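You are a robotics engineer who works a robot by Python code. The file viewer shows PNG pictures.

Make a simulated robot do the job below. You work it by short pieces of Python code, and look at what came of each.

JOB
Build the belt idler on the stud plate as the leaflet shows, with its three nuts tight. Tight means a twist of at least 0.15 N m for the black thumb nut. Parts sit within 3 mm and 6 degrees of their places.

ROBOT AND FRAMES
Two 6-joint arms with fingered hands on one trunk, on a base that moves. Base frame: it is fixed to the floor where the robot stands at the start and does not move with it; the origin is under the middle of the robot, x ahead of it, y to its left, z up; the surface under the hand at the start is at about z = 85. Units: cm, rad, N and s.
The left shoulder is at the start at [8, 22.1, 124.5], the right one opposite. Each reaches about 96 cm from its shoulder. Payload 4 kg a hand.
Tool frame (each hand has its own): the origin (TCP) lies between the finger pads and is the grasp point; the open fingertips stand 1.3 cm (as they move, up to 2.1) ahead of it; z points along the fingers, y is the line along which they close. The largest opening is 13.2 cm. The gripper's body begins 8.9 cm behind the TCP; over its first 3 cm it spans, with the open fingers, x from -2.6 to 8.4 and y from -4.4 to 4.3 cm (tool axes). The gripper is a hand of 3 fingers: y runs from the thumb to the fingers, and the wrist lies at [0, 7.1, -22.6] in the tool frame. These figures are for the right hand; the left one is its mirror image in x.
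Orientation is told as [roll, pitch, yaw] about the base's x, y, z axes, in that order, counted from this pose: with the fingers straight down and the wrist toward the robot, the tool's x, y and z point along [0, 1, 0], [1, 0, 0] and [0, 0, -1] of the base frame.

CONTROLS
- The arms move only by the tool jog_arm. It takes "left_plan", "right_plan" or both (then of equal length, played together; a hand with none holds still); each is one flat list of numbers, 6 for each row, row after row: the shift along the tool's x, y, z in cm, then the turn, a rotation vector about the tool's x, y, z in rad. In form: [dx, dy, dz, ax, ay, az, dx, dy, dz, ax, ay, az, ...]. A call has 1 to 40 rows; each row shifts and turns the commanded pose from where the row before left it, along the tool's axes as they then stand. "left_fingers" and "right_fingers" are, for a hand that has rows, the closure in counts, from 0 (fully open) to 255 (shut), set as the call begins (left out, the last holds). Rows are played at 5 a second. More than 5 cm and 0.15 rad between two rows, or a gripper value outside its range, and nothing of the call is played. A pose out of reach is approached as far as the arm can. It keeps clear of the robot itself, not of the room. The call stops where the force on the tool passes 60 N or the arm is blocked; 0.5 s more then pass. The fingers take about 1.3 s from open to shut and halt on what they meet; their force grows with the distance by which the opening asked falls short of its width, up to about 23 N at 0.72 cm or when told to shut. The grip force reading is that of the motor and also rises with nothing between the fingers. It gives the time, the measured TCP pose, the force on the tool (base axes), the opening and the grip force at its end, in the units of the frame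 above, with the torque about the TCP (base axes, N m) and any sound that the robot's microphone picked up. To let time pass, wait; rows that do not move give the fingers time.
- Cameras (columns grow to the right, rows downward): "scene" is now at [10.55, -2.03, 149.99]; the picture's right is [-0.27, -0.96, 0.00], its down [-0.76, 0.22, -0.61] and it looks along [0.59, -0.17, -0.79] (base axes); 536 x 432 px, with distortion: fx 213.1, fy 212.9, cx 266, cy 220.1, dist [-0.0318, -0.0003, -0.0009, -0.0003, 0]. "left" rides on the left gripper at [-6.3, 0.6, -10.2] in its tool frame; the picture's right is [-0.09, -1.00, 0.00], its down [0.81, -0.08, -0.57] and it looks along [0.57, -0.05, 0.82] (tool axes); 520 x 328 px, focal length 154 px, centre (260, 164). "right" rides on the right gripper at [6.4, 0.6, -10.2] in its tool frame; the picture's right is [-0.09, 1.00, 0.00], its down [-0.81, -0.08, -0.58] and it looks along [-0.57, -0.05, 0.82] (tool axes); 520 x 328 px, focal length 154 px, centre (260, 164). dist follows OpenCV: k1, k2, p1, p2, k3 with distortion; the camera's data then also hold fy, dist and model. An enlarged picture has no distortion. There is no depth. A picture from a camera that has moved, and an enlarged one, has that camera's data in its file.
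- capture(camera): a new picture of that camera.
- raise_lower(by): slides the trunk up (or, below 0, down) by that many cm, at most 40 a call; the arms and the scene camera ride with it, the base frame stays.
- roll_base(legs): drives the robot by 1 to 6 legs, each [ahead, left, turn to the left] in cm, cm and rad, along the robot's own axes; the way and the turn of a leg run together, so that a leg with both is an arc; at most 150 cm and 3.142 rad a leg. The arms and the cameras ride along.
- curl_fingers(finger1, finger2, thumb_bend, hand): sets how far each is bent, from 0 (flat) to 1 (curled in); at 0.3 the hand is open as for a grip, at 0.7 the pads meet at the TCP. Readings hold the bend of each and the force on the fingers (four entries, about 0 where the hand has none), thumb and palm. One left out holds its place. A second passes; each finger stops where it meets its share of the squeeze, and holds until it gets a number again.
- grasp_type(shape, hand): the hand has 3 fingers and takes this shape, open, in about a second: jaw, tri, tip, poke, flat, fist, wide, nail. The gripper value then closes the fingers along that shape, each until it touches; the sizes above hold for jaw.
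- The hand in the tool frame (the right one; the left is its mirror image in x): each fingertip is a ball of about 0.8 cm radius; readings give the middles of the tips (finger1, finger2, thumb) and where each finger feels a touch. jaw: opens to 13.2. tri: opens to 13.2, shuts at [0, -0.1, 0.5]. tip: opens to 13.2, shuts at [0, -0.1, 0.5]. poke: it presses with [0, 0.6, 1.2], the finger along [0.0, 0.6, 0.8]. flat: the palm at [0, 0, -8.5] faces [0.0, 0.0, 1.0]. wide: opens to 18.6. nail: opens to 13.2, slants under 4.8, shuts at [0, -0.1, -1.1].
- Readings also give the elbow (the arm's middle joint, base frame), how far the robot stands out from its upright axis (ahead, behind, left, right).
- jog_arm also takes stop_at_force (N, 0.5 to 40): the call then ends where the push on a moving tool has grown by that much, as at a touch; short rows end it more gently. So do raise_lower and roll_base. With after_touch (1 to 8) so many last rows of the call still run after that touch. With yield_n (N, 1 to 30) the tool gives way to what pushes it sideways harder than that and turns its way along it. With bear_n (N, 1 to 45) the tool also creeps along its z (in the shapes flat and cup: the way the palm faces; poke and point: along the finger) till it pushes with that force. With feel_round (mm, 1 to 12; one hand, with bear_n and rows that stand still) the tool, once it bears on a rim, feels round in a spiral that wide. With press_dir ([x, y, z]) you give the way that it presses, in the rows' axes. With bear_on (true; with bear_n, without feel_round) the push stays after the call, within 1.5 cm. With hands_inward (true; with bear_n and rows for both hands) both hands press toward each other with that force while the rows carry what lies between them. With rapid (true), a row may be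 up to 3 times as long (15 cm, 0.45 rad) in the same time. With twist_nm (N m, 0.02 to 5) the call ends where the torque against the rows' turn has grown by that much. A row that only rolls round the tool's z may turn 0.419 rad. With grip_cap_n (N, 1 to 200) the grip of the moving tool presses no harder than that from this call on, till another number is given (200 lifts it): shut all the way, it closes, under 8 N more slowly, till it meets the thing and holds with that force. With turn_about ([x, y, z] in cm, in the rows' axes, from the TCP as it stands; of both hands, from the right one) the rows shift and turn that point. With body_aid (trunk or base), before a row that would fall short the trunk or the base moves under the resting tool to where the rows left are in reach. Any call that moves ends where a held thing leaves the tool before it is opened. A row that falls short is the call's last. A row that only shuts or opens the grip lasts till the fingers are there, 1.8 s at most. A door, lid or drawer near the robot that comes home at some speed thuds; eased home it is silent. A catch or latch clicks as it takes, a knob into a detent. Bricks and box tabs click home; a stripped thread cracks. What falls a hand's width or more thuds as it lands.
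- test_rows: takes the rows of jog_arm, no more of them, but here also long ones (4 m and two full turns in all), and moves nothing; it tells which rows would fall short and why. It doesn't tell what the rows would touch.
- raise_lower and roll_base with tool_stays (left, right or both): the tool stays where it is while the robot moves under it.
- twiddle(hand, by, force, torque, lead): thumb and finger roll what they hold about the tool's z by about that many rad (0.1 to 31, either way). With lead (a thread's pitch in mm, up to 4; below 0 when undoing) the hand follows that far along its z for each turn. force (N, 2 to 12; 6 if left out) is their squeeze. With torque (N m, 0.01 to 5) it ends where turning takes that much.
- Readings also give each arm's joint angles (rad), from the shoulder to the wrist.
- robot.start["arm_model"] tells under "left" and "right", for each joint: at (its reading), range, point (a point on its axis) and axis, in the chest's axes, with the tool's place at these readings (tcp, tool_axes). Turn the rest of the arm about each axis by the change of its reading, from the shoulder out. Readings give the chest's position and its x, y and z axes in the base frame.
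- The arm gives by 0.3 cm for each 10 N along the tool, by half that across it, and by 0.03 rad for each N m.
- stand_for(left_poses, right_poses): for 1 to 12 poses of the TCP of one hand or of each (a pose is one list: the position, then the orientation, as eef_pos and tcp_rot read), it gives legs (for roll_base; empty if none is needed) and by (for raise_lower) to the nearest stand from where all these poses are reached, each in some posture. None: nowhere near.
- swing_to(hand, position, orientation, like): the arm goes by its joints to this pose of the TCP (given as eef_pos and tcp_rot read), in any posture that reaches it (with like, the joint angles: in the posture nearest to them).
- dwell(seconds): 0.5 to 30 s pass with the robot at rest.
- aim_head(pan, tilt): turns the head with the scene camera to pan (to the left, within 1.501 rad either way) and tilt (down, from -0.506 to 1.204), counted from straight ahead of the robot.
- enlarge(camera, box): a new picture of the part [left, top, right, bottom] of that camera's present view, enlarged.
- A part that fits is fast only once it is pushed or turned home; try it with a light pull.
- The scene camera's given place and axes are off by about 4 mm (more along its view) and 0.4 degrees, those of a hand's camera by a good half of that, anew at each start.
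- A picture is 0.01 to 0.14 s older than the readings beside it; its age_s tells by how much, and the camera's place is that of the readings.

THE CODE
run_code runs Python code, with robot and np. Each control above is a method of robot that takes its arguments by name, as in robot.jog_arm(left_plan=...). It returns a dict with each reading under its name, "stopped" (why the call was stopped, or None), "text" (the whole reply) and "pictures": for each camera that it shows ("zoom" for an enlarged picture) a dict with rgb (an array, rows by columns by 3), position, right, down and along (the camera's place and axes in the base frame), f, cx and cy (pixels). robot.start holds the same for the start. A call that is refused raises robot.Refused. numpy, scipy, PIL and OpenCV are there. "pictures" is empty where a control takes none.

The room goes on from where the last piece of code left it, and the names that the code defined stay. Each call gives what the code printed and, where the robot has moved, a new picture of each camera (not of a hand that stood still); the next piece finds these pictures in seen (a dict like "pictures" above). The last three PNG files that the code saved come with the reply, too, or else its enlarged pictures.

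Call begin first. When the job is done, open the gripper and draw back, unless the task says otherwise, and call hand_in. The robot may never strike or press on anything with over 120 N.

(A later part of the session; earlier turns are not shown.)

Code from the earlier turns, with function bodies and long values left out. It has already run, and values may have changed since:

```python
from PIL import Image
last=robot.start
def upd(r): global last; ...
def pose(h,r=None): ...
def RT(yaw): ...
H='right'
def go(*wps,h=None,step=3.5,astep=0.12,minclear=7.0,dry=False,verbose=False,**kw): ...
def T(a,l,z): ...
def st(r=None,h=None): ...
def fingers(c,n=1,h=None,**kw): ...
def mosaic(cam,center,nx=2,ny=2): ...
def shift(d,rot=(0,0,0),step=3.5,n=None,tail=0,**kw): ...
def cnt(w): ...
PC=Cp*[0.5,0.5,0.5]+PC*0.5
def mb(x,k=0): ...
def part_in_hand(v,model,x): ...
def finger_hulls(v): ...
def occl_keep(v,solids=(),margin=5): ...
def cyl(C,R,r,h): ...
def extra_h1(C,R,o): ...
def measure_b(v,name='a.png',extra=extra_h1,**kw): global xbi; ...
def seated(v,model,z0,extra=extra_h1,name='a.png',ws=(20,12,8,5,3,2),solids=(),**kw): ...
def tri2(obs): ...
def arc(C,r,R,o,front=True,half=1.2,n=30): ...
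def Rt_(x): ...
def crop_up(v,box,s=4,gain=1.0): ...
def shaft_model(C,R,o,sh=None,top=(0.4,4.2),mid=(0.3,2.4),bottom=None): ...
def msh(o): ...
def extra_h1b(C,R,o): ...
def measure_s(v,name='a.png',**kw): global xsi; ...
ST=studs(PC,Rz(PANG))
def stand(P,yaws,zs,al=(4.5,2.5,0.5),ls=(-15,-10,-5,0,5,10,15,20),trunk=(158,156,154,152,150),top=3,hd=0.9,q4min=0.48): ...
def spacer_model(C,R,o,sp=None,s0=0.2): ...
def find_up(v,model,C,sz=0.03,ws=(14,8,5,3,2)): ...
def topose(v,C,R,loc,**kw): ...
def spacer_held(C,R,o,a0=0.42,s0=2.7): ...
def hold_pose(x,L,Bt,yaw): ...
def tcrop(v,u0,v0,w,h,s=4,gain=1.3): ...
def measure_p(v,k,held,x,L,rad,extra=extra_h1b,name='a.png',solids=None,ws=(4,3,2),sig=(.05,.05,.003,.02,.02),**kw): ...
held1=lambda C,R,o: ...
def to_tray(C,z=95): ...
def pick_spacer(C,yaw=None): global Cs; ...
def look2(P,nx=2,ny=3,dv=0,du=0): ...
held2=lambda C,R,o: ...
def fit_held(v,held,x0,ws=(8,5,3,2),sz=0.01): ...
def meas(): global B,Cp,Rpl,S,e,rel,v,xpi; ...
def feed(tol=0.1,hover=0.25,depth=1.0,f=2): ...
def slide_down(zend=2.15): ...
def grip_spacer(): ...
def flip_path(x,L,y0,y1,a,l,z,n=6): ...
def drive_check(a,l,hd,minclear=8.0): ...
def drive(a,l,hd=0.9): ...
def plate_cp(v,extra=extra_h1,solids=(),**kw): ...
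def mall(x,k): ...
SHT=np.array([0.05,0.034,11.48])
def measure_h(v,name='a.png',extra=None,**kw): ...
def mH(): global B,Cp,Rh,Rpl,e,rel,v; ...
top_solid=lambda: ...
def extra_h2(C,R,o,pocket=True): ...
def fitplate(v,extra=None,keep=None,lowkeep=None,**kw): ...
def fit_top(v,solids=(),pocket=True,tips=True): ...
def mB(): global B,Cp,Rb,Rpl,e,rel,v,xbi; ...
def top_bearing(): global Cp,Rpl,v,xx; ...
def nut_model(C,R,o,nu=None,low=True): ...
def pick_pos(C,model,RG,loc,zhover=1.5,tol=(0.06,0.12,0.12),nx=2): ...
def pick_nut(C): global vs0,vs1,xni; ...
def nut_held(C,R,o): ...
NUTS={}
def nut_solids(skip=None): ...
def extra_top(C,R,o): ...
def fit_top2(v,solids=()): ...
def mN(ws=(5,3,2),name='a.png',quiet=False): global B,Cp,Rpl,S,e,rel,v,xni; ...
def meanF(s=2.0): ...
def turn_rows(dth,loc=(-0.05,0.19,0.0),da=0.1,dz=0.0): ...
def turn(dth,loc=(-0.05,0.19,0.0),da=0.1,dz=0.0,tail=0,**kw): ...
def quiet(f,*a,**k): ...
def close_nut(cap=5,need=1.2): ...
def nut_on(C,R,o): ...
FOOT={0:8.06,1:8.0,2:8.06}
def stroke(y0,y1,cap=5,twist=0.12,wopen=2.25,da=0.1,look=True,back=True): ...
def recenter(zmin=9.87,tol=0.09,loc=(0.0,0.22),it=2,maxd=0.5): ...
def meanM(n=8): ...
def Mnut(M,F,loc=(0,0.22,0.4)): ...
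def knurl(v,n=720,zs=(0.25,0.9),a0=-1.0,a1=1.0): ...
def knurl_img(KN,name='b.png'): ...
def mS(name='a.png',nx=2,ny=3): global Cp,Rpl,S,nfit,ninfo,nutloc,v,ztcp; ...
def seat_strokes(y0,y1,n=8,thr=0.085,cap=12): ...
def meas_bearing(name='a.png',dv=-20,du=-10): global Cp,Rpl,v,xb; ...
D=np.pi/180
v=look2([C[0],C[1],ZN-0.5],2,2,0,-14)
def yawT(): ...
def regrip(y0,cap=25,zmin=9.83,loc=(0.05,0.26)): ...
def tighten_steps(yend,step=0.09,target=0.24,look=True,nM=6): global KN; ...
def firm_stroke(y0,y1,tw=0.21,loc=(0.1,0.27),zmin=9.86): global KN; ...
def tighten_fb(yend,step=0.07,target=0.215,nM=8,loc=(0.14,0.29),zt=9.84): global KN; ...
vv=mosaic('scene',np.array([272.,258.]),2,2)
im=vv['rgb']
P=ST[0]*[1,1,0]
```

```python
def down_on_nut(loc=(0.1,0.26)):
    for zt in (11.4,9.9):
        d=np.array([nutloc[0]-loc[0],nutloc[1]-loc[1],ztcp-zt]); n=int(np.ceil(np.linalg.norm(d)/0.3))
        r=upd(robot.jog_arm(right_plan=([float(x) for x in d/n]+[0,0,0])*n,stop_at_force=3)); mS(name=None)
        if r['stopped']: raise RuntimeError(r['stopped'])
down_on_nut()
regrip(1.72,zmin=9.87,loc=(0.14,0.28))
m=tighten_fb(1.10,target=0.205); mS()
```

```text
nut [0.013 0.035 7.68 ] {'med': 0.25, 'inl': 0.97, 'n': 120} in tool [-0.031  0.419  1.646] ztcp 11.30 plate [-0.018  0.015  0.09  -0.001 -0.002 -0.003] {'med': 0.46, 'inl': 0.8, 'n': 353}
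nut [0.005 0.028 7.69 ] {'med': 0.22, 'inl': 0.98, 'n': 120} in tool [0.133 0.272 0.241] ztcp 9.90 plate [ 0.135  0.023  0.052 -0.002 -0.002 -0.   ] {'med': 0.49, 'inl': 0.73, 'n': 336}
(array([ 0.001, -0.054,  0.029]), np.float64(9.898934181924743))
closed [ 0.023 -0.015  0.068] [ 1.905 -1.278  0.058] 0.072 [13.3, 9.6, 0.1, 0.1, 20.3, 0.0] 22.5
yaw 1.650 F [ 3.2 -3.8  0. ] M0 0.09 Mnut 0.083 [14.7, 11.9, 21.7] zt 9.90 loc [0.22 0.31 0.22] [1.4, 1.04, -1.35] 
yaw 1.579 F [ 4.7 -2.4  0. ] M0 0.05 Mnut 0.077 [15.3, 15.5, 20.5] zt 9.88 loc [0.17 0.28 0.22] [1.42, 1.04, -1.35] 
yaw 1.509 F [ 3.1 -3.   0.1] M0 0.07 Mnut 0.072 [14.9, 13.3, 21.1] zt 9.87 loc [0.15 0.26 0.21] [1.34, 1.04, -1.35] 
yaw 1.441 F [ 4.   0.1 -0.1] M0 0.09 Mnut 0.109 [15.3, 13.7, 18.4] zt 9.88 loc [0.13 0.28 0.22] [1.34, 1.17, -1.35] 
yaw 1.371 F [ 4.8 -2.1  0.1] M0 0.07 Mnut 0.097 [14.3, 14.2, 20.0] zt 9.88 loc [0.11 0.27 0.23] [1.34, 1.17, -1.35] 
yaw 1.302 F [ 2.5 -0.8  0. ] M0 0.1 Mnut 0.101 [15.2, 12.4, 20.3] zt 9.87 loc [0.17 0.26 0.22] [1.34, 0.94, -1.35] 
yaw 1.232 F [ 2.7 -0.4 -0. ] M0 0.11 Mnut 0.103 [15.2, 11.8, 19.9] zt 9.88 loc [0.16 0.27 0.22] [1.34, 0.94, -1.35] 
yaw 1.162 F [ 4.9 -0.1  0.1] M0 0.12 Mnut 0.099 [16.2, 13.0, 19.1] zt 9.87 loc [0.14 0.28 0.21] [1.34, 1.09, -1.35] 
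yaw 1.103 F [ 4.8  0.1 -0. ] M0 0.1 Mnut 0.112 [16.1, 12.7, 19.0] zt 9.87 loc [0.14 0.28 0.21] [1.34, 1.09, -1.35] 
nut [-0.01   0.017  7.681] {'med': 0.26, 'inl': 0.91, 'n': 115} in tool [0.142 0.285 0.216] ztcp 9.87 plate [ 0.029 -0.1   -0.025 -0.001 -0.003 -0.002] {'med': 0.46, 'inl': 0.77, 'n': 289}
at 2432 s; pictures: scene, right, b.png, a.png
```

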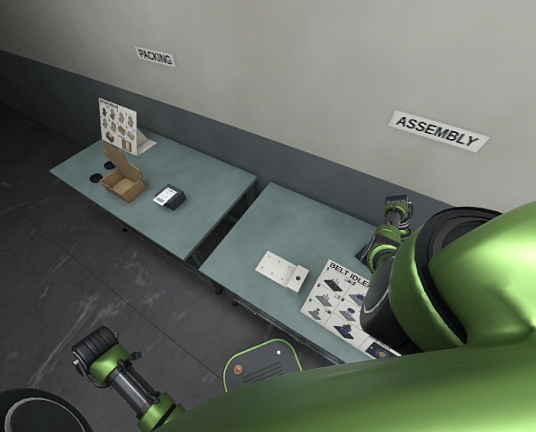

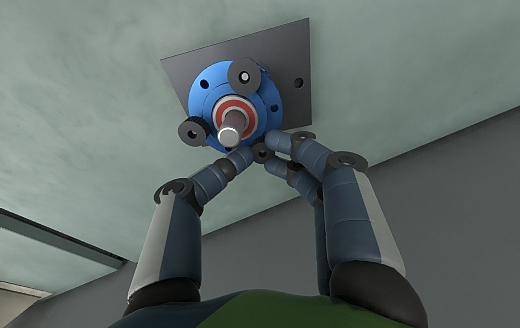

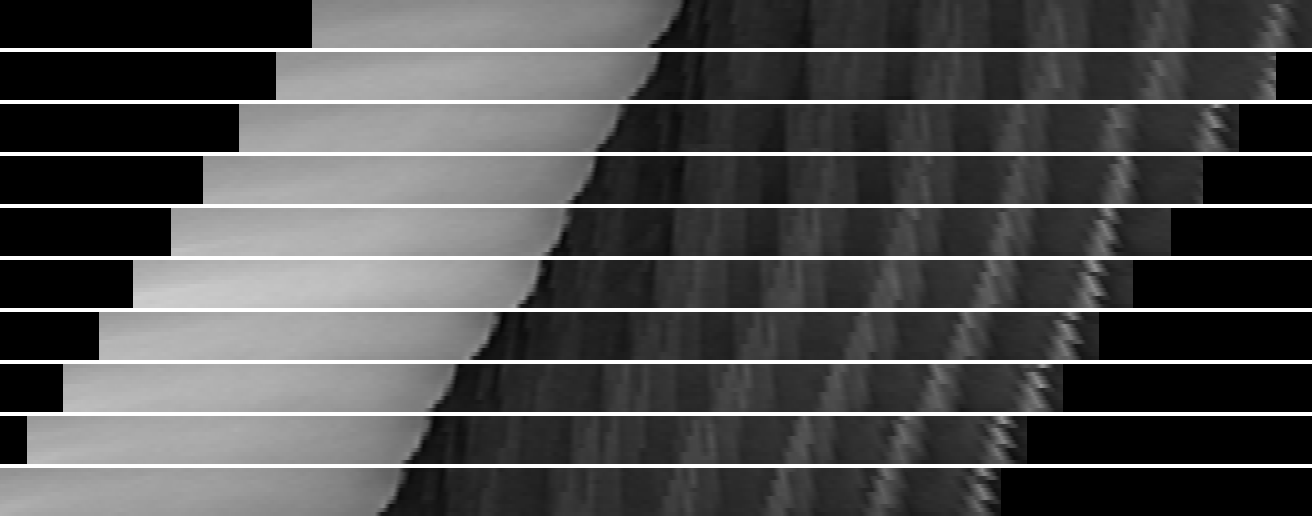

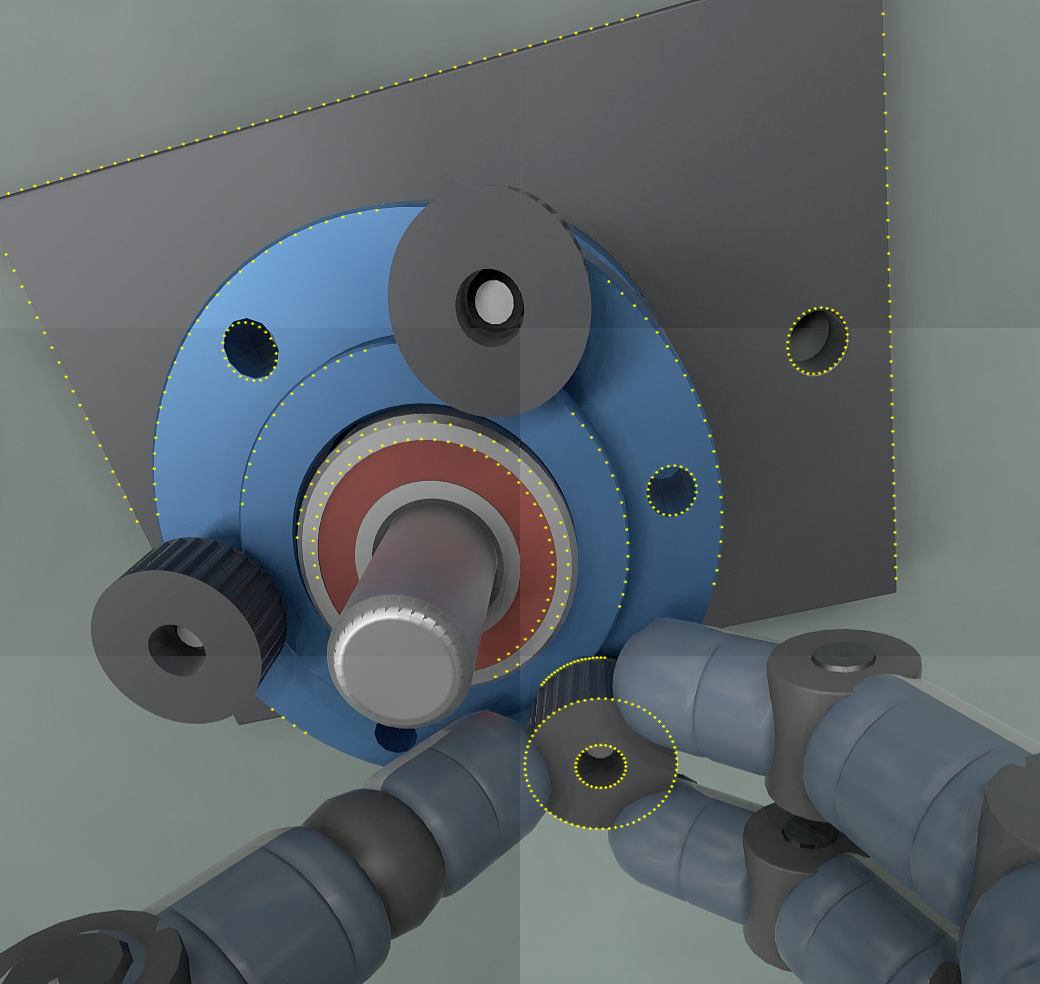

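```python
for k in range(3):
    regrip(1.76,zmin=9.85,loc=(0.12,0.28))
    m=tighten_fb(1.10,step=0.11,target=0.215,loc=(0.12,0.29),nM=6); print('best',m)
    Image.open('b.png').save('k%d.png'%k)
    if m>0.205: break
```

```text
(array([0.053, 0.03 , 0.007]), np.float64(9.8567990108407))
closed [ 0.043 -0.018 -0.025] [ 0.635 -4.335 -0.165] -0.023 [9.8, 9.1, 0.0, 0.1, 21.0, 0.1] 22.8
yaw 1.652 F [ 2.9 -6.4 -0.2] M0 0.07 Mnut 0.049 [10.3, 8.5, 21.3] zt 9.75 loc [0.18 0.36 0.1 ] [1.52, 1.05, -1.22] 
yaw 1.540 F [ 2.4 -4.1 -2.1] M0 0.13 Mnut 0.108 [12.3, 8.6, 20.5] zt 9.79 loc [0.19 0.37 0.13] [1.52, 1.23, -1.22] 
yaw 1.428 F [ 2.9 -5.8 -2.2] M0 0.13 Mnut 0.105 [11.6, 9.1, 20.7] zt 9.82 loc [0.16 0.38 0.17] [1.49, 1.21, -1.22] 
yaw 1.317 F [ 3.9 -5.7  0. ] M0 0.1 Mnut 0.124 [11.7, 10.1, 20.5] zt 9.81 loc [0.16 0.39 0.15] [1.49, 1.21, -1.22] 
yaw 1.210 F [ 3.  -5.3 -0. ] M0 0.13 Mnut 0.182 [13.1, 10.1, 21.5] zt 9.82 loc [0.16 0.39 0.16] [1.49, 1.21, -1.22] 
yaw 1.102 F [ 0.9 -3.  -0. ] M0 0.13 Mnut 0.151 [14.5, 11.7, 19.1] zt 9.82 loc [0.12 0.41 0.18] [1.49, 1.35, -1.22] 
best 0.1822535631135359
(array([ 0.011,  0.032, -0.006]), np.float64(9.844461073188954))
closed [ 0.015 -0.017  0.035] [ 2.22  -2.255 -0.117] 0.040 [9.7, 10.0, 0.0, 0.0, 19.6, 0.1] 22.6
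yaw 1.656 F [ 3.2 -5.7 -0.1] M0 0.16 Mnut 0.117 [12.9, 10.1, 22.8] zt 9.83 loc [0.21 0.36 0.14] [1.58, 1.11, -1.17] 
yaw 1.547 F [ 1.5 -3.3  0. ] M0 0.17 Mnut 0.111 [16.0, 13.3, 20.3] zt 9.76 loc [0.18 0.38 0.11] [1.58, 1.11, -1.17] 
yaw 1.435 F [ 2.1 -0.6  0.1] M0 0.12 Mnut 0.127 [15.2, 13.5, 18.6] zt 9.75 loc [0.16 0.38 0.11] [1.44, 1.11, -1.17] 
yaw 1.324 F [ 3.3 -3.3 -0.1] M0 0.13 Mnut 0.156 [13.1, 12.7, 20.4] zt 9.79 loc [0.12 0.36 0.12] [1.44, 1.14, -1.17] 
yaw 1.213 F [ 4.4 -4.8  0.2] M0 0.09 Mnut 0.144 [12.1, 12.8, 20.7] zt 9.79 loc [0.12 0.35 0.14] [1.44, 1.14, -1.17] 
yaw 1.109 F [ 3.6 -3.4 -0.1] M0 0.18 Mnut 0.162 [12.5, 13.5, 20.2] zt 9.78 loc [0.14 0.35 0.13] [1.44, 1.14, -1.17] 
best 0.16219671345212727
(array([ 0.057,  0.001, -0.016]), np.float64(9.834158519016986))
closed [ 0.013 -0.013  0.007] [ 1.208 -3.513 -0.138] 0.011 [10.5, 9.3, 0.1, 0.0, 21.3, 0.0] 22.8
yaw 1.649 F [ 2.7 -4.   0.1] M0 0.1 Mnut 0.096 [11.7, 9.5, 21.9] zt 9.80 loc [0.2  0.39 0.12] [1.54, 1.1, -1.14] 
yaw 1.538 F [ 6.4 -4.7  0. ] M0 0.12 Mnut 0.163 [12.1, 11.0, 23.0] zt 9.75 loc [0.18 0.4  0.11] [1.54, 1.23, -1.14] 
yaw 1.431 F [ 4.2 -5.  -0. ] M0 0.15 Mnut 0.169 [12.7, 10.5, 22.7] zt 9.77 loc [0.19 0.39 0.11] [1.54, 1.23, -1.14] 
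yaw 1.320 F [ 4.6 -5.4 -0.1] M0 0.15 Mnut 0.133 [12.3, 11.3, 22.0] zt 9.82 loc [0.18 0.39 0.13] [1.54, 1.23, -1.14] 
yaw 1.211 F [ 6.9 -4.1 -0.1] M0 0.17 Mnut 0.159 [13.5, 13.8, 20.5] zt 9.78 loc [0.17 0.41 0.12] [1.54, 1.23, -1.09] 
yaw 1.098 F [ 4.8 -4.9  0.1] M0 0.2 Mnut 0.171 [16.5, 14.2, 21.9] zt 9.75 loc [0.19 0.41 0.13] [1.54, 1.23, -1.25] 
best 0.1705776796815722
at 2556 s; pictures: scene, k1.png, b.png, k2.png
```

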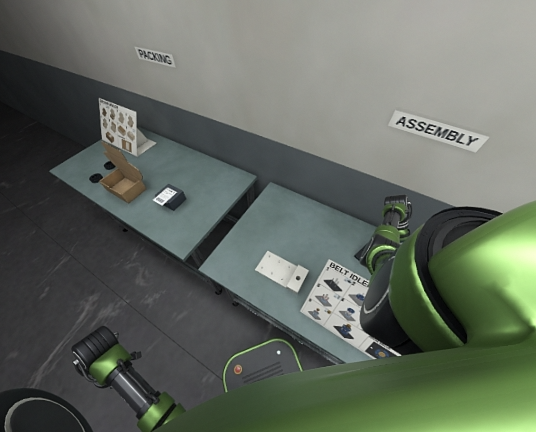

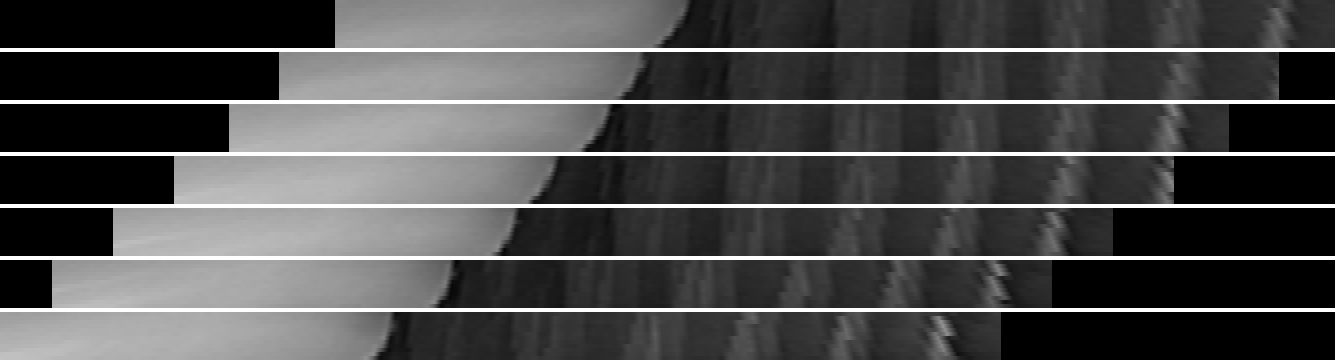

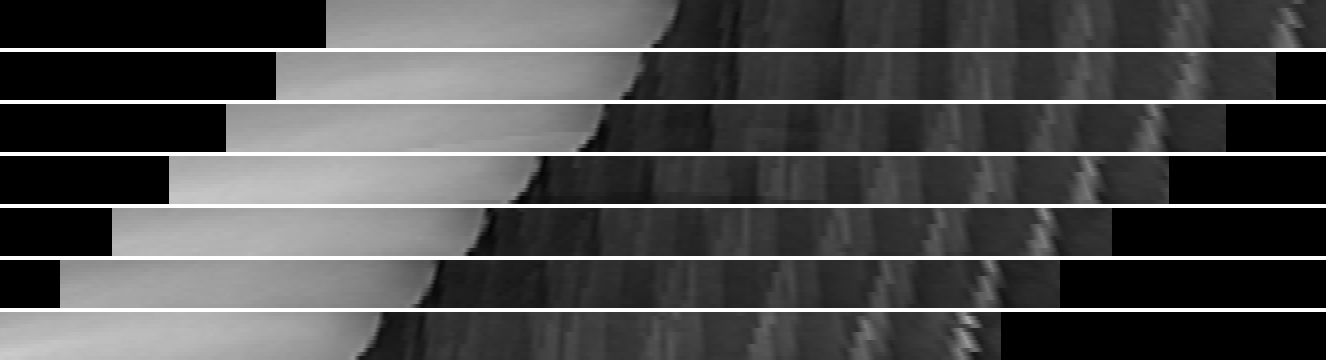

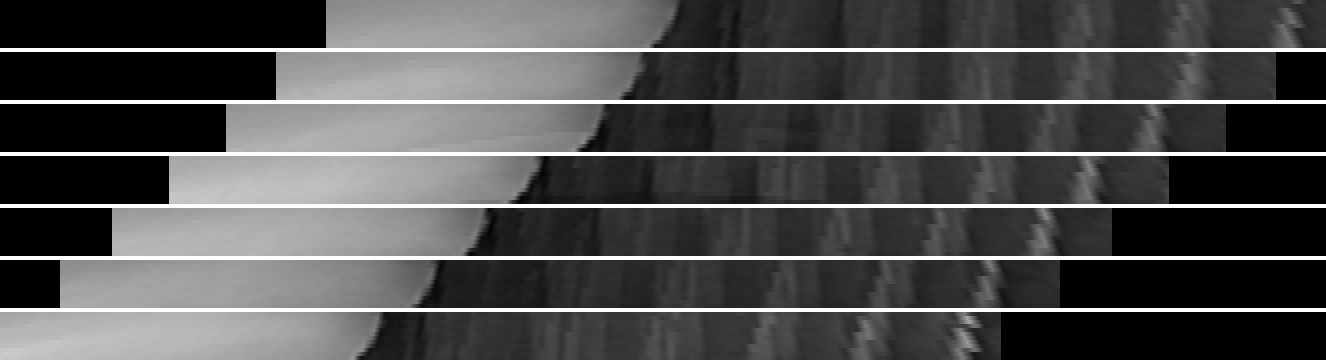

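```python
quiet(mS,name=None); KN=[(0,)+knurl(v)]; print(nfit)
fingers(cnt(2.6)); VS=[]; ts=[]
for dt in (0,2,5,10,20,30,30,30):
    if dt: upd(robot.dwell(seconds=dt))
    quiet(mS,name=None); KN.append((0,)+knurl(v)); VS.append(v); ts.append(last['time']); print(last['time'],nfit,pose(H)[0],last['right_finger forces'])
knurl_img(KN)
a=VS[0]['rgb'].astype(int); b=VS[-1]['rgb'].astype(int)
Image.fromarray(np.clip(128+4*(b-a),0,255).astype(np.uint8)).save('a.png')
```

```text
[-0.019 -0.011  7.647]
2559.5 [-0.02  -0.016  7.653] [ 77.86 -24.14  96.6 ] [0.0, 0.0, 0.1, 0.0, 0.1, 0.0]
2562.0 [-0.022 -0.021  7.668] [ 77.86 -24.14  96.6 ] [0.1, 0.1, 0.1, 0.0, 0.0, 0.1]
2567.5 [-0.021 -0.016  7.653] [ 77.86 -24.14  96.6 ] [0.1, 0.1, 0.0, 0.0, 0.1, 0.0]
2578.0 [-0.021 -0.021  7.666] [ 77.86 -24.14  96.6 ] [0.1, 0.0, 0.0, 0.0, 0.0, 0.0]
2598.5 [-0.02  -0.016  7.653] [ 77.86 -24.14  96.6 ] [0.0, 0.0, 0.0, 0.0, 0.0, 0.1]
2629.0 [-0.021 -0.015  7.653] [ 77.86 -24.14  96.6 ] [0.0, 0.1, 0.0, 0.0, 0.1, 0.0]
2659.5 [-0.021 -0.022  7.669] [ 77.86 -24.14  96.6 ] [0.0, 0.0, 0.0, 0.0, 0.0, 0.1]
2690.0 [-0.022 -0.017  7.659] [ 77.86 -24.14  96.6 ] [0.1, 0.1, 0.1, 0.1, 0.1, 0.0]
at 2690 s; pictures: scene, right, b.png, a.png
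```

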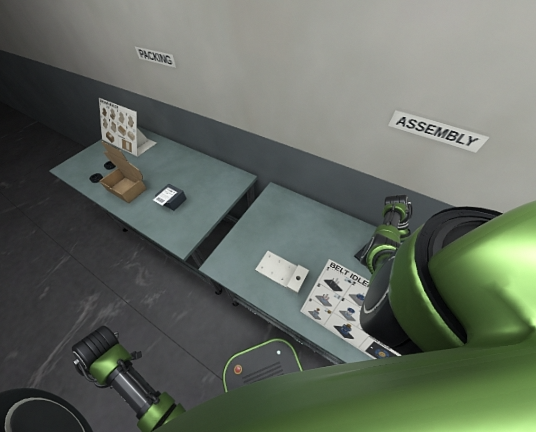

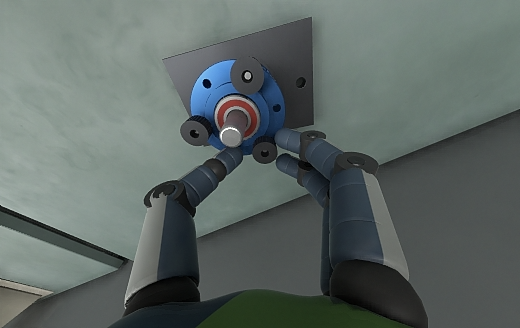

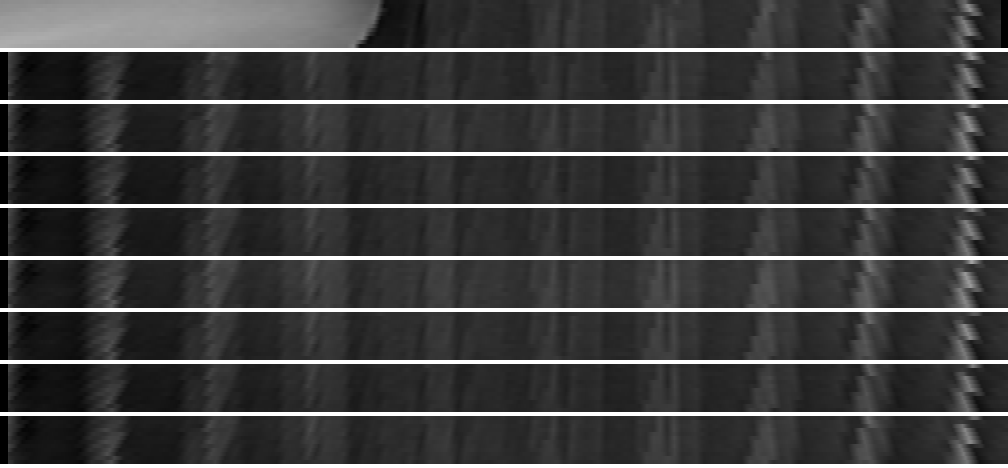

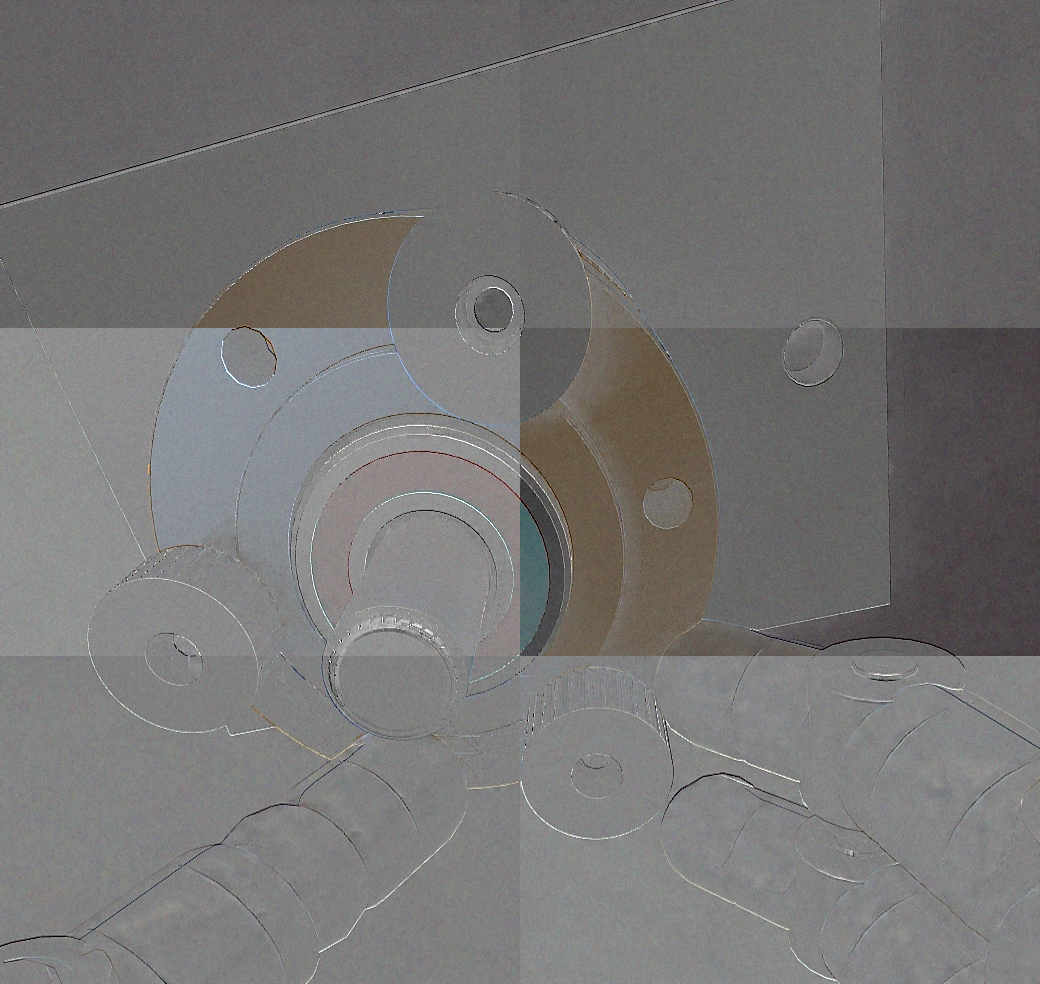

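```python
for k in range(2):
    regrip(1.76,zmin=9.84,loc=(0.08,0.24))
    m=tighten_fb(1.10,step=0.075,target=0.215,loc=(0.08,0.27),nM=8); print('best',m,'foot',nfit)
    Image.open('b.png').save('k%d.png'%k)
    if m>0.2: break
```

```text
(array([-0.021,  0.04 , -0.064]), np.float64(9.776460208978108))
closed [ 0.045 -0.037  0.013] [ 2.305 -2.702 -1.135] 0.018 [13.2, 9.9, 0.0, 0.0, 20.3, 0.0] 22.9
yaw 1.672 F [ 3.4 -3.3 -3.2] M0 0.02 Mnut 0.057 [13.1, 11.6, 19.8] zt 9.70 loc [0.03 0.26 0.05] [0.97, 0.97, -1.24] 
yaw 1.598 F [ 2.8 -1.3 -5. ] M0 0.05 Mnut 0.032 [11.7, 14.3, 17.9] zt 9.75 loc [-0.03  0.26  0.06] [0.82, 1.09, -1.15] 
yaw 1.525 F [-1.4 -0.9 -6.8] M0 0.06 Mnut 0.100 [14.7, 14.7, 17.4] zt 9.76 loc [-0.25  0.17  0.07] [0.79, 1.09, -1.23] 
yaw 1.450 F [-4.1  0.3 -8.4] M0 0.17 Mnut 0.139 [19.5, 14.7, 17.5] zt 9.73 loc [-0.06  0.23  0.03] [0.79, 1.09, -1.23] 
yaw 1.379 F [-5.1  0.7 -6.4] M0 0.16 Mnut 0.169 [18.5, 16.4, 17.9] zt 9.71 loc [-0.07  0.24 -0.  ] [0.78, 1.13, -1.12] 
yaw 1.306 F [-4.4  0.6 -8.3] M0 0.23 Mnut 0.209 [19.4, 15.5, 18.2] zt 9.71 loc [-0.12  0.26  0.02] [0.78, 1.19, -1.05] 
yaw 1.228 F [-3.5  0.9 -8.2] M0 0.14 Mnut 0.139 [17.0, 16.5, 17.2] zt 9.70 loc [-0.15  0.3   0.03] [0.78, 1.19, -1.05] 
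yaw 1.149 F [-4.3  1.1 -6.5] M0 0.09 Mnut 0.099 [11.0, 19.2, 18.3] zt 9.69 loc [-0.19  0.27  0.05] [0.61, 1.19, -1.05] 
yaw 1.107 F [-5.8  2.5 -5.6] M0 0.11 Mnut 0.089 [13.3, 18.2, 18.3] zt 9.69 loc [-0.19  0.27  0.03] [0.57, 1.19, -1.05] 
best 0.208613836123659 foot [-0.034  0.005  7.69 ]
at 2751 s; pictures: scene, right, b.png, k0.png
```

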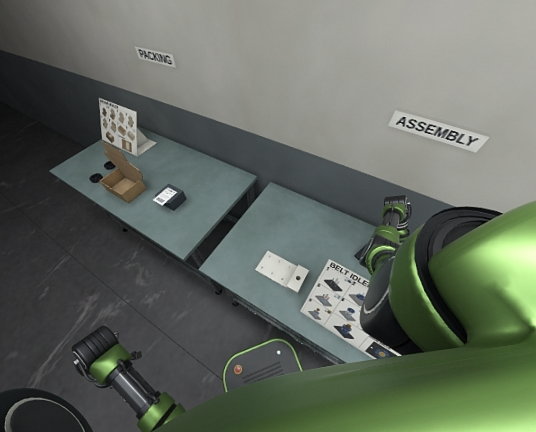

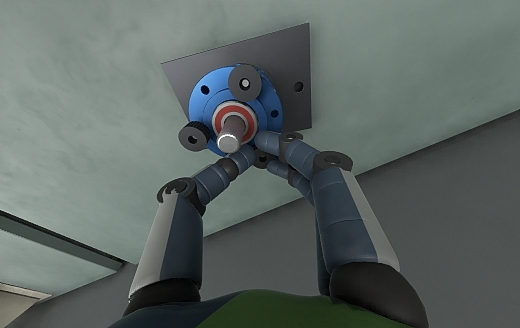

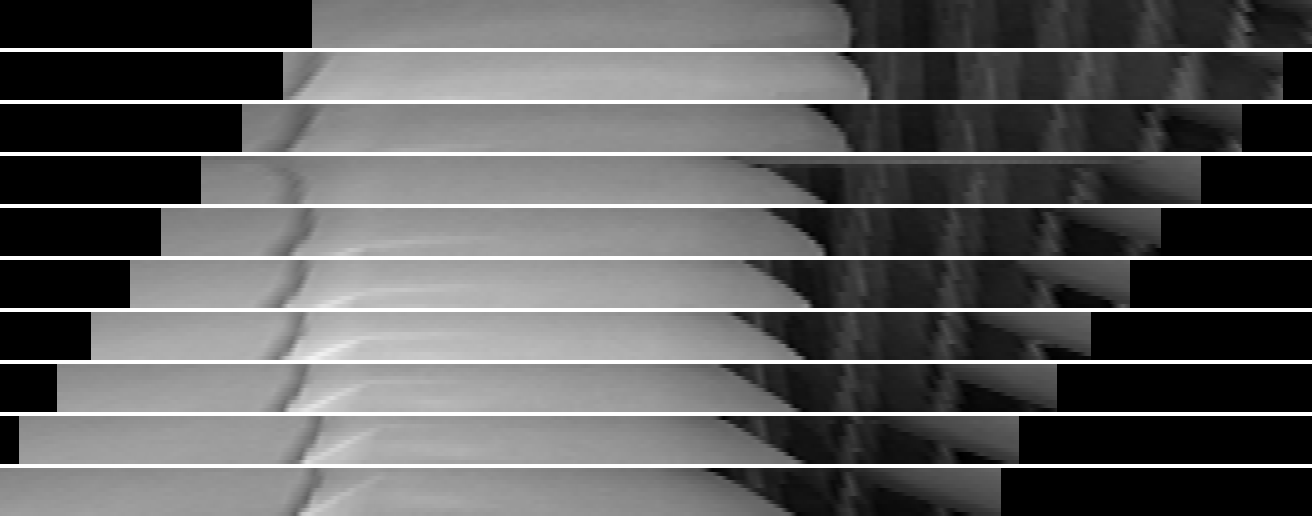

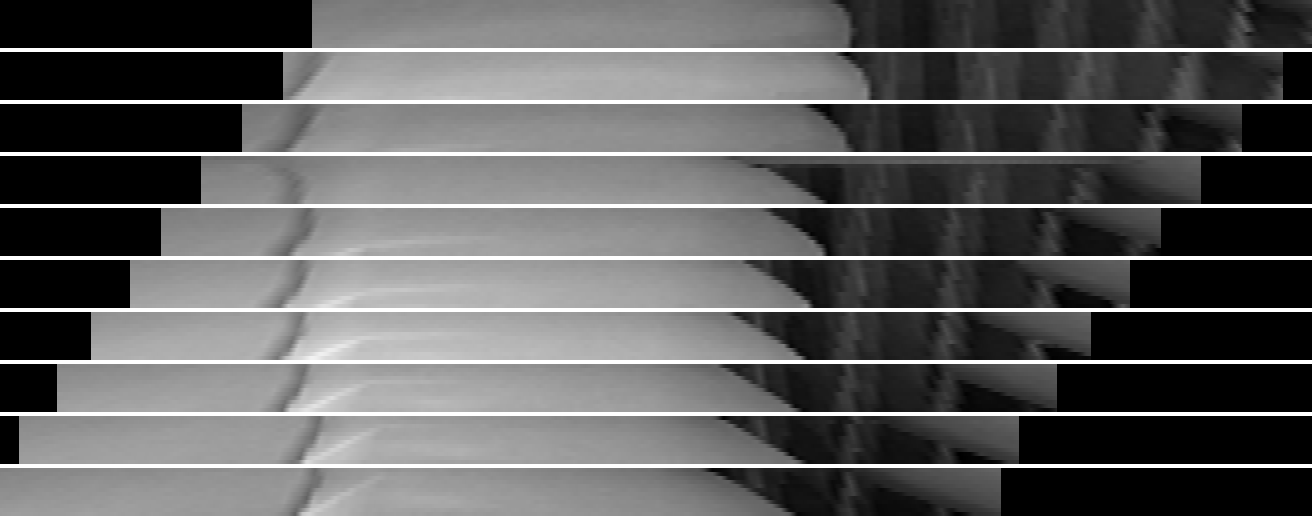

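```python
fingers(cnt(2.6)); turn(1.35-yawT(),loc=(-0.1,0.25,0),da=0.1,stop_at_force=4); mS(name=None)
shift([0,0,3.0],step=0.5,stop_at_force=4); shift([0,0,3.5],step=1.0); fingers(cnt(2.3)); st()
o=stand(ST[1],[y*D for y in (35,55,80)],(96.5,100),al=(4.5,),ls=(12,),trunk=(157.7,),top=2)
KS=1; FOOT[1]=7.67; P=ST[1]*[1,1,0]
go((P+[0,0,103],RT(1.33)),(P+[0,0,PC[2]+13.2],RT(1.33)),dry=True)
```

```text
nut [-0.031  0.007  7.676] {'med': 0.24, 'inl': 0.98, 'n': 123} in tool [-0.121  0.242  0.332] ztcp 9.98 plate [-0.068  0.191 -0.1    0.003 -0.001 -0.004] {'med': 0.53, 'inl': 0.8, 'n': 353}
t 2760.0 T [ 81.442  -4.586 103.26 ] rp [ 0.    -0.003] yawT 1.344 F [-0.7, 0.0, -0.3] M [0.01, -0.01, 0.02] w 2.21 gf [0.0, 0.0, 0.0, 0.0, 0.0, 0.0] stop: None
check True {'up': 15.8, 'fore': 9.8, 'hand': 23.5, 'fing': 23.4, 'cam': 17.2} q [ 0.906  0.374  0.     1.26  -0.693 -1.767 -1.433]
at 2760 s; pictures: scene, right, 6665_zoom.png, 6666_zoom.png, 6667_zoom.png
```

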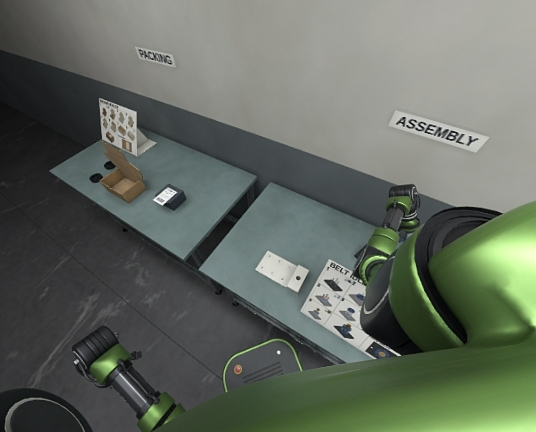

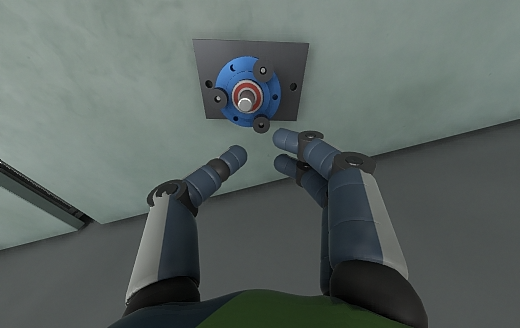

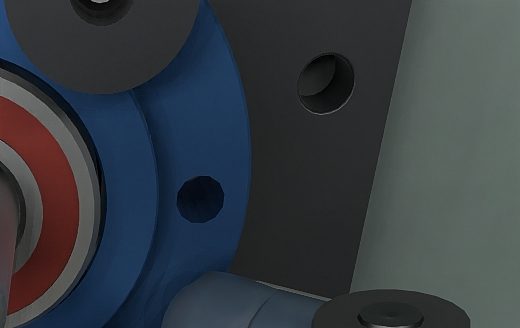

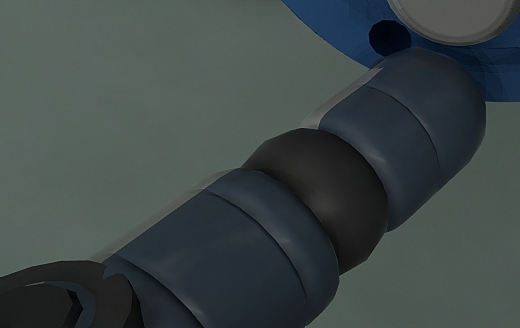

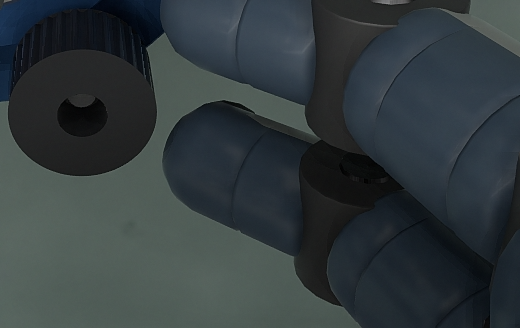

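```python
shift([0,0,1.2]); drive(2.5,20); st()
go((P+[0,0,103.5],RT(1.3)),(P+[0,0,PC[2]+13.4],RT(1.3)),verbose=True,step=2.0); mS(name=None)
down_on_nut(loc=(0.03,0.25)); mS()
```

```text
drive clearance {'up': 16.5, 'fore': 13.7, 'hand': 26.0, 'fing': 25.8, 'cam': 19.8}
base [ 1.997 19.909] 0.897 None
base [ 2.236 20.442] 0.892 None
t 2764.1 T [ 79.198   3.213 104.52 ] rp [-0.002 -0.001] yawT 1.343 F [0.5, -0.3, -0.1] M [-0.01, -0.02, 0.0] w 2.21 gf [0.1, 0.0, 0.0, 0.0, 0.1, 0.0] stop: None
check True {'up': 17.3, 'fore': 11.3, 'hand': 23.4, 'fing': 23.4, 'cam': 17.2} q [ 1.049  0.469  0.     1.114 -0.696 -1.654 -1.489]
nut [-0.018  0.002  7.74 ] {'med': 0.23, 'inl': 0.96, 'n': 124} in tool [0.316 0.071 3.576] ztcp 13.28 plate [-0.046  0.213 -0.017  0.001 -0.002 -0.003] {'med': 0.37, 'inl': 0.77, 'n': 286}
nut [ 0.002 -0.006  7.748] {'med': 0.25, 'inl': 0.94, 'n': 123} in tool [0.085 0.285 1.637] ztcp 11.35 plate [-0.048  0.35  -0.021 -0.    -0.001 -0.002] {'med': 0.26, 'inl': 0.88, 'n': 211}
nut [-0.01  -0.009  7.73 ] {'med': 0.25, 'inl': 0.94, 'n': 123} in tool [-0.075  0.306  0.281] ztcp 9.98 plate [-0.041  0.211  0.051  0.001 -0.002 -0.002] {'med': 0.31, 'inl': 0.83, 'n': 216}
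nut [-0.01  -0.005  7.723] {'med': 0.24, 'inl': 0.94, 'n': 124} in tool [-0.083  0.303  0.284] ztcp 9.98 plate [-0.038  0.208  0.054  0.001 -0.002 -0.002] {'med': 0.29, 'inl': 0.81, 'n': 217}
at 2771 s; pictures: scene, right, left, a.png
```

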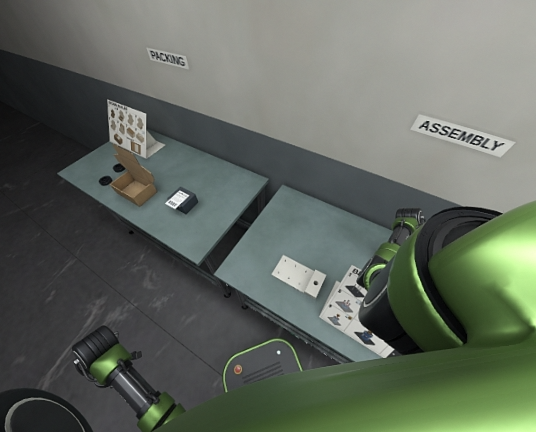

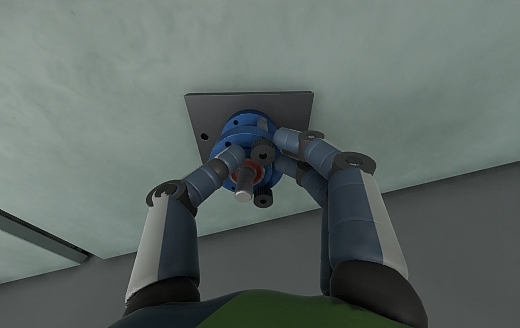

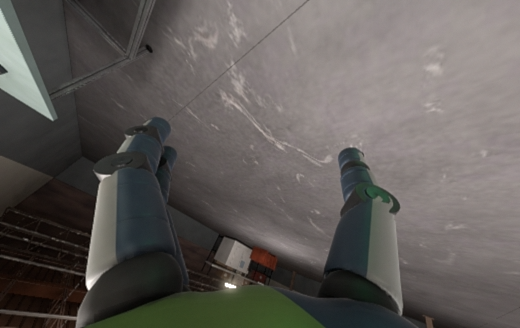

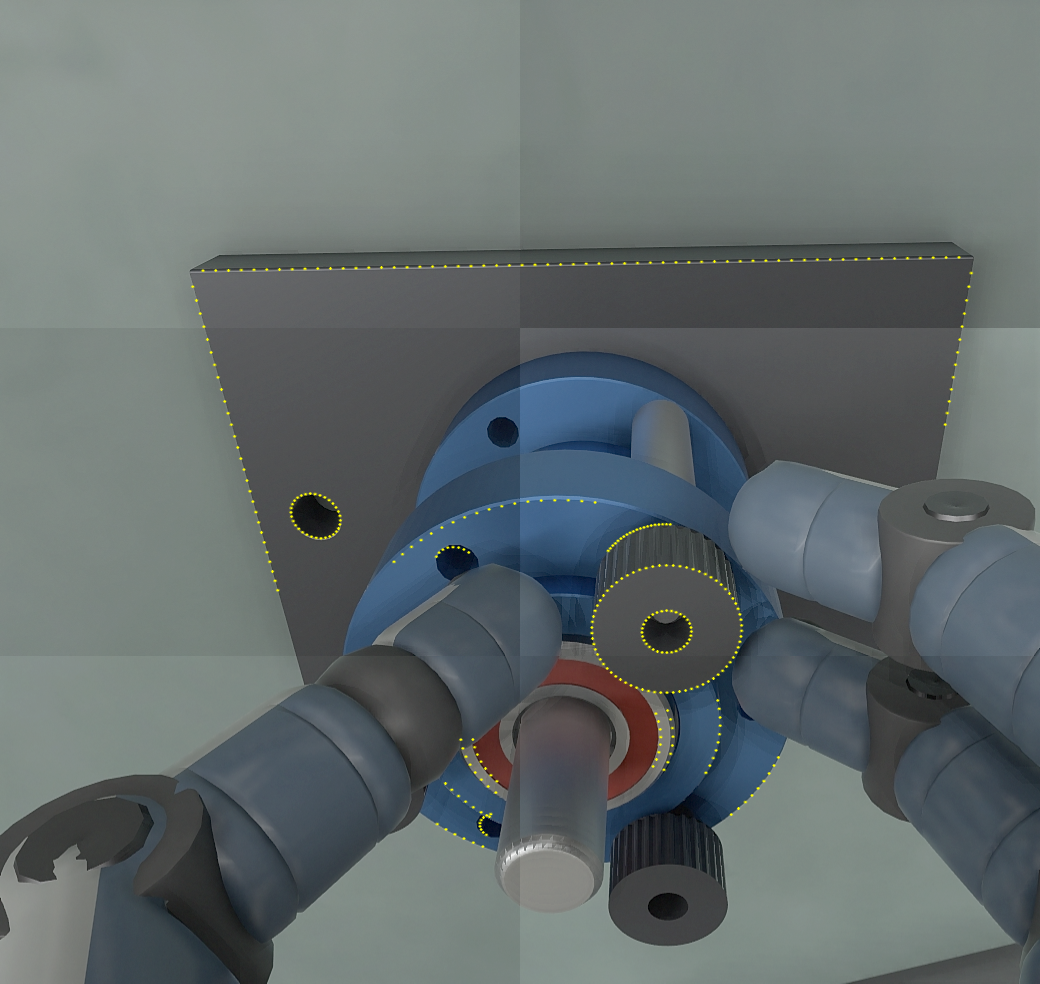

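```python
regrip(1.36,zmin=9.87,loc=(0.03,0.25))
m=tighten_fb(0.66,step=0.075,target=0.215,loc=(0.03,0.27),nM=8,zt=9.82); print('best',m,'foot',nfit); mS()
```

```text
(array([-0.042,  0.066,  0.066]), np.float64(9.93633358863863))
closed [ 0.018 -0.03  -0.01 ] [-0.818  0.125 -0.13 ] -0.012 [7.3, 9.0, 0.0, 0.0, 15.3, 0.0] 15.7
yaw 1.284 F [-3.7  1.   0.2] M0 0.06 Mnut 0.067 [14.0, 12.1, 21.8] zt 9.83 loc [-0.03  0.31  0.15] [1.1, 1.47, -1.21] 
yaw 1.219 F [-5.1  2.6  0.3] M0 0.17 Mnut 0.133 [18.8, 13.0, 22.0] zt 9.83 loc [-0.03  0.3   0.16] [1.1, 1.36, -1.21] 
yaw 1.143 F [-6.   2.1  0.7] M0 0.25 Mnut 0.238 [23.6, 13.2, 23.4] zt 9.81 loc [-0.04  0.29  0.14] [1.06, 1.32, -1.33] 
best 0.23829415797219905 foot [-0.035 -0.007  7.705]
nut [-0.036 -0.006  7.702] {'med': 0.26, 'inl': 0.95, 'n': 112} in tool [-0.043  0.293  0.141] ztcp 9.81 plate [-0.052  0.096  0.068  0.001 -0.002 -0.002] {'med': 0.28, 'inl': 0.88, 'n': 177}
at 2794 s; pictures: scene, right, b.png, a.png
```

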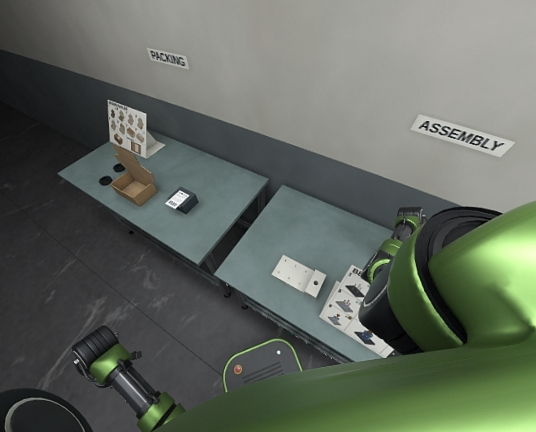

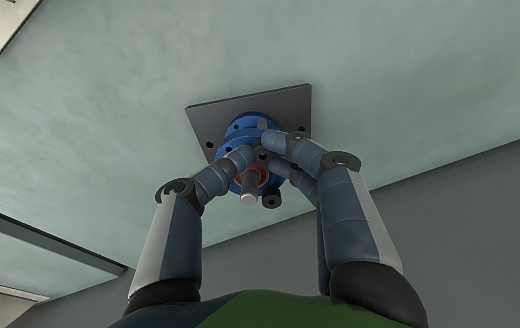

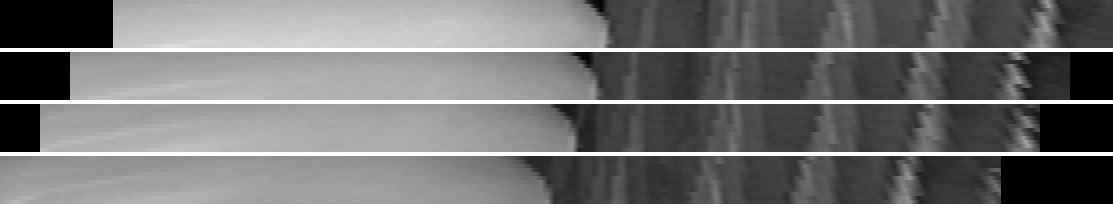

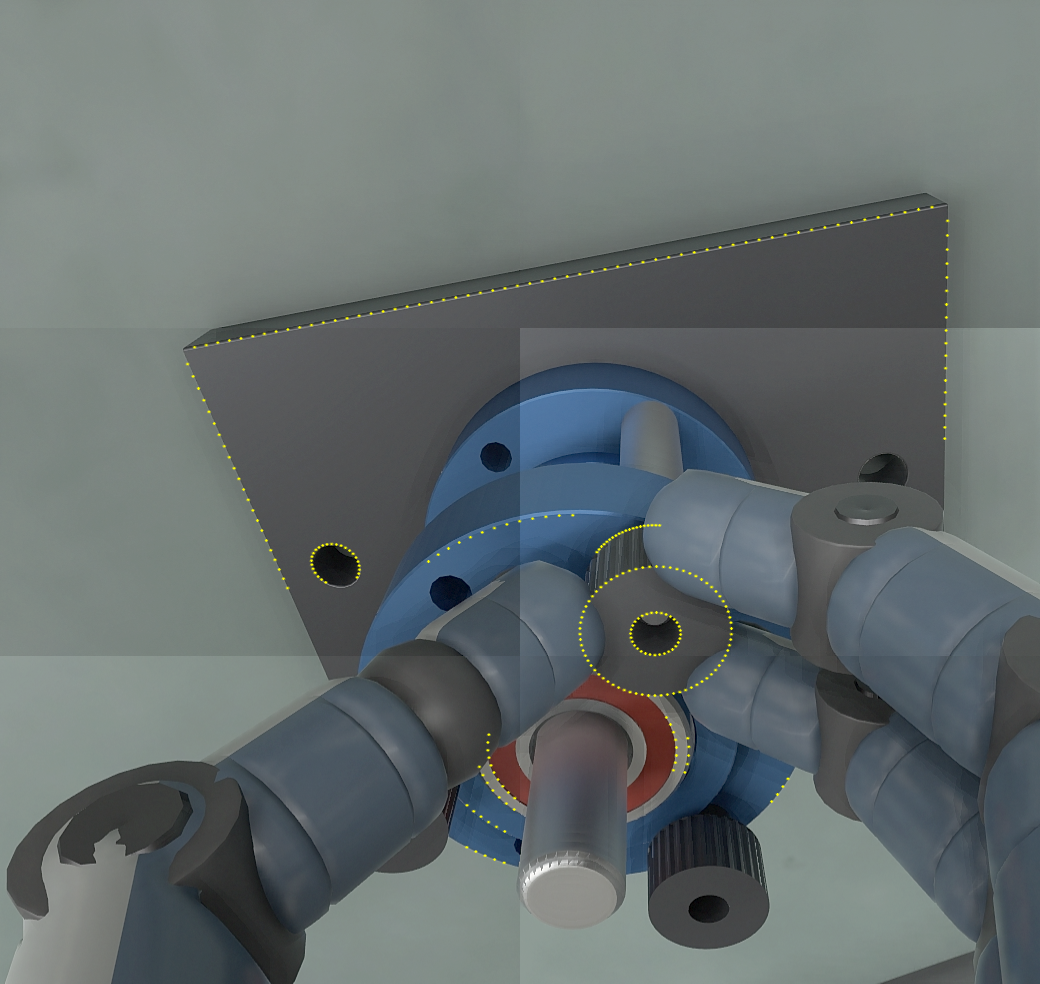

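```python
regrip(1.36,zmin=9.93,loc=(0.17,0.28))
m=tighten_fb(0.66,step=0.075,target=0.235,loc=(0.16,0.29),nM=8,zt=9.88); print('best',m,'foot',nfit); mS()
```

```text
(array([-0.035, -0.022, -0.029]), np.float64(9.900822676897265))
closed [ 0.03  -0.013 -0.033] [-0.46  -0.495 -0.14 ] -0.033 [7.7, 7.8, 0.0, 0.0, 13.9, 0.1] 15.8
yaw 1.270 F [-1.2  1.  -0. ] M0 0.06 Mnut 0.030 [11.6, 8.5, 14.6] zt 9.81 loc [0.14 0.28 0.11] [1.3, 1.13, -1.33] 
yaw 1.191 F [-1.1 -2.1  0.1] M0 0.08 Mnut 0.069 [14.3, 9.8, 21.0] zt 9.82 loc [0.13 0.25 0.14] [1.3, 1.11, -1.33] 
yaw 1.119 F [-2.1  1.9 -0. ] M0 0.02 Mnut 0.125 [17.5, 8.7, 20.2] zt 9.80 loc [0.2  0.26 0.12] [1.3, 1.02, -1.33] 
yaw 1.048 F [-1.5  2.3  0. ] M0 0.15 Mnut 0.185 [18.9, 8.9, 20.2] zt 9.80 loc [0.19 0.27 0.14] [1.3, 1.11, -1.33] 
yaw 0.973 F [ 0.2  3.5 -0.4] M0 0.25 Mnut 0.244 [20.5, 10.1, 20.1] zt 9.83 loc [0.17 0.29 0.19] [1.3, 1.06, -1.33] 
best 0.24431299811043436 foot [-0.017  0.013  7.677]
nut [-0.017  0.013  7.677] {'med': 0.27, 'inl': 0.92, 'n': 117} in tool [0.167 0.294 0.187] ztcp 9.83 plate [-0.129  0.2   -0.103  0.001 -0.001 -0.004] {'med': 0.26, 'inl': 0.89, 'n': 150}
at 2832 s; pictures: scene, right, b.png, a.png
```

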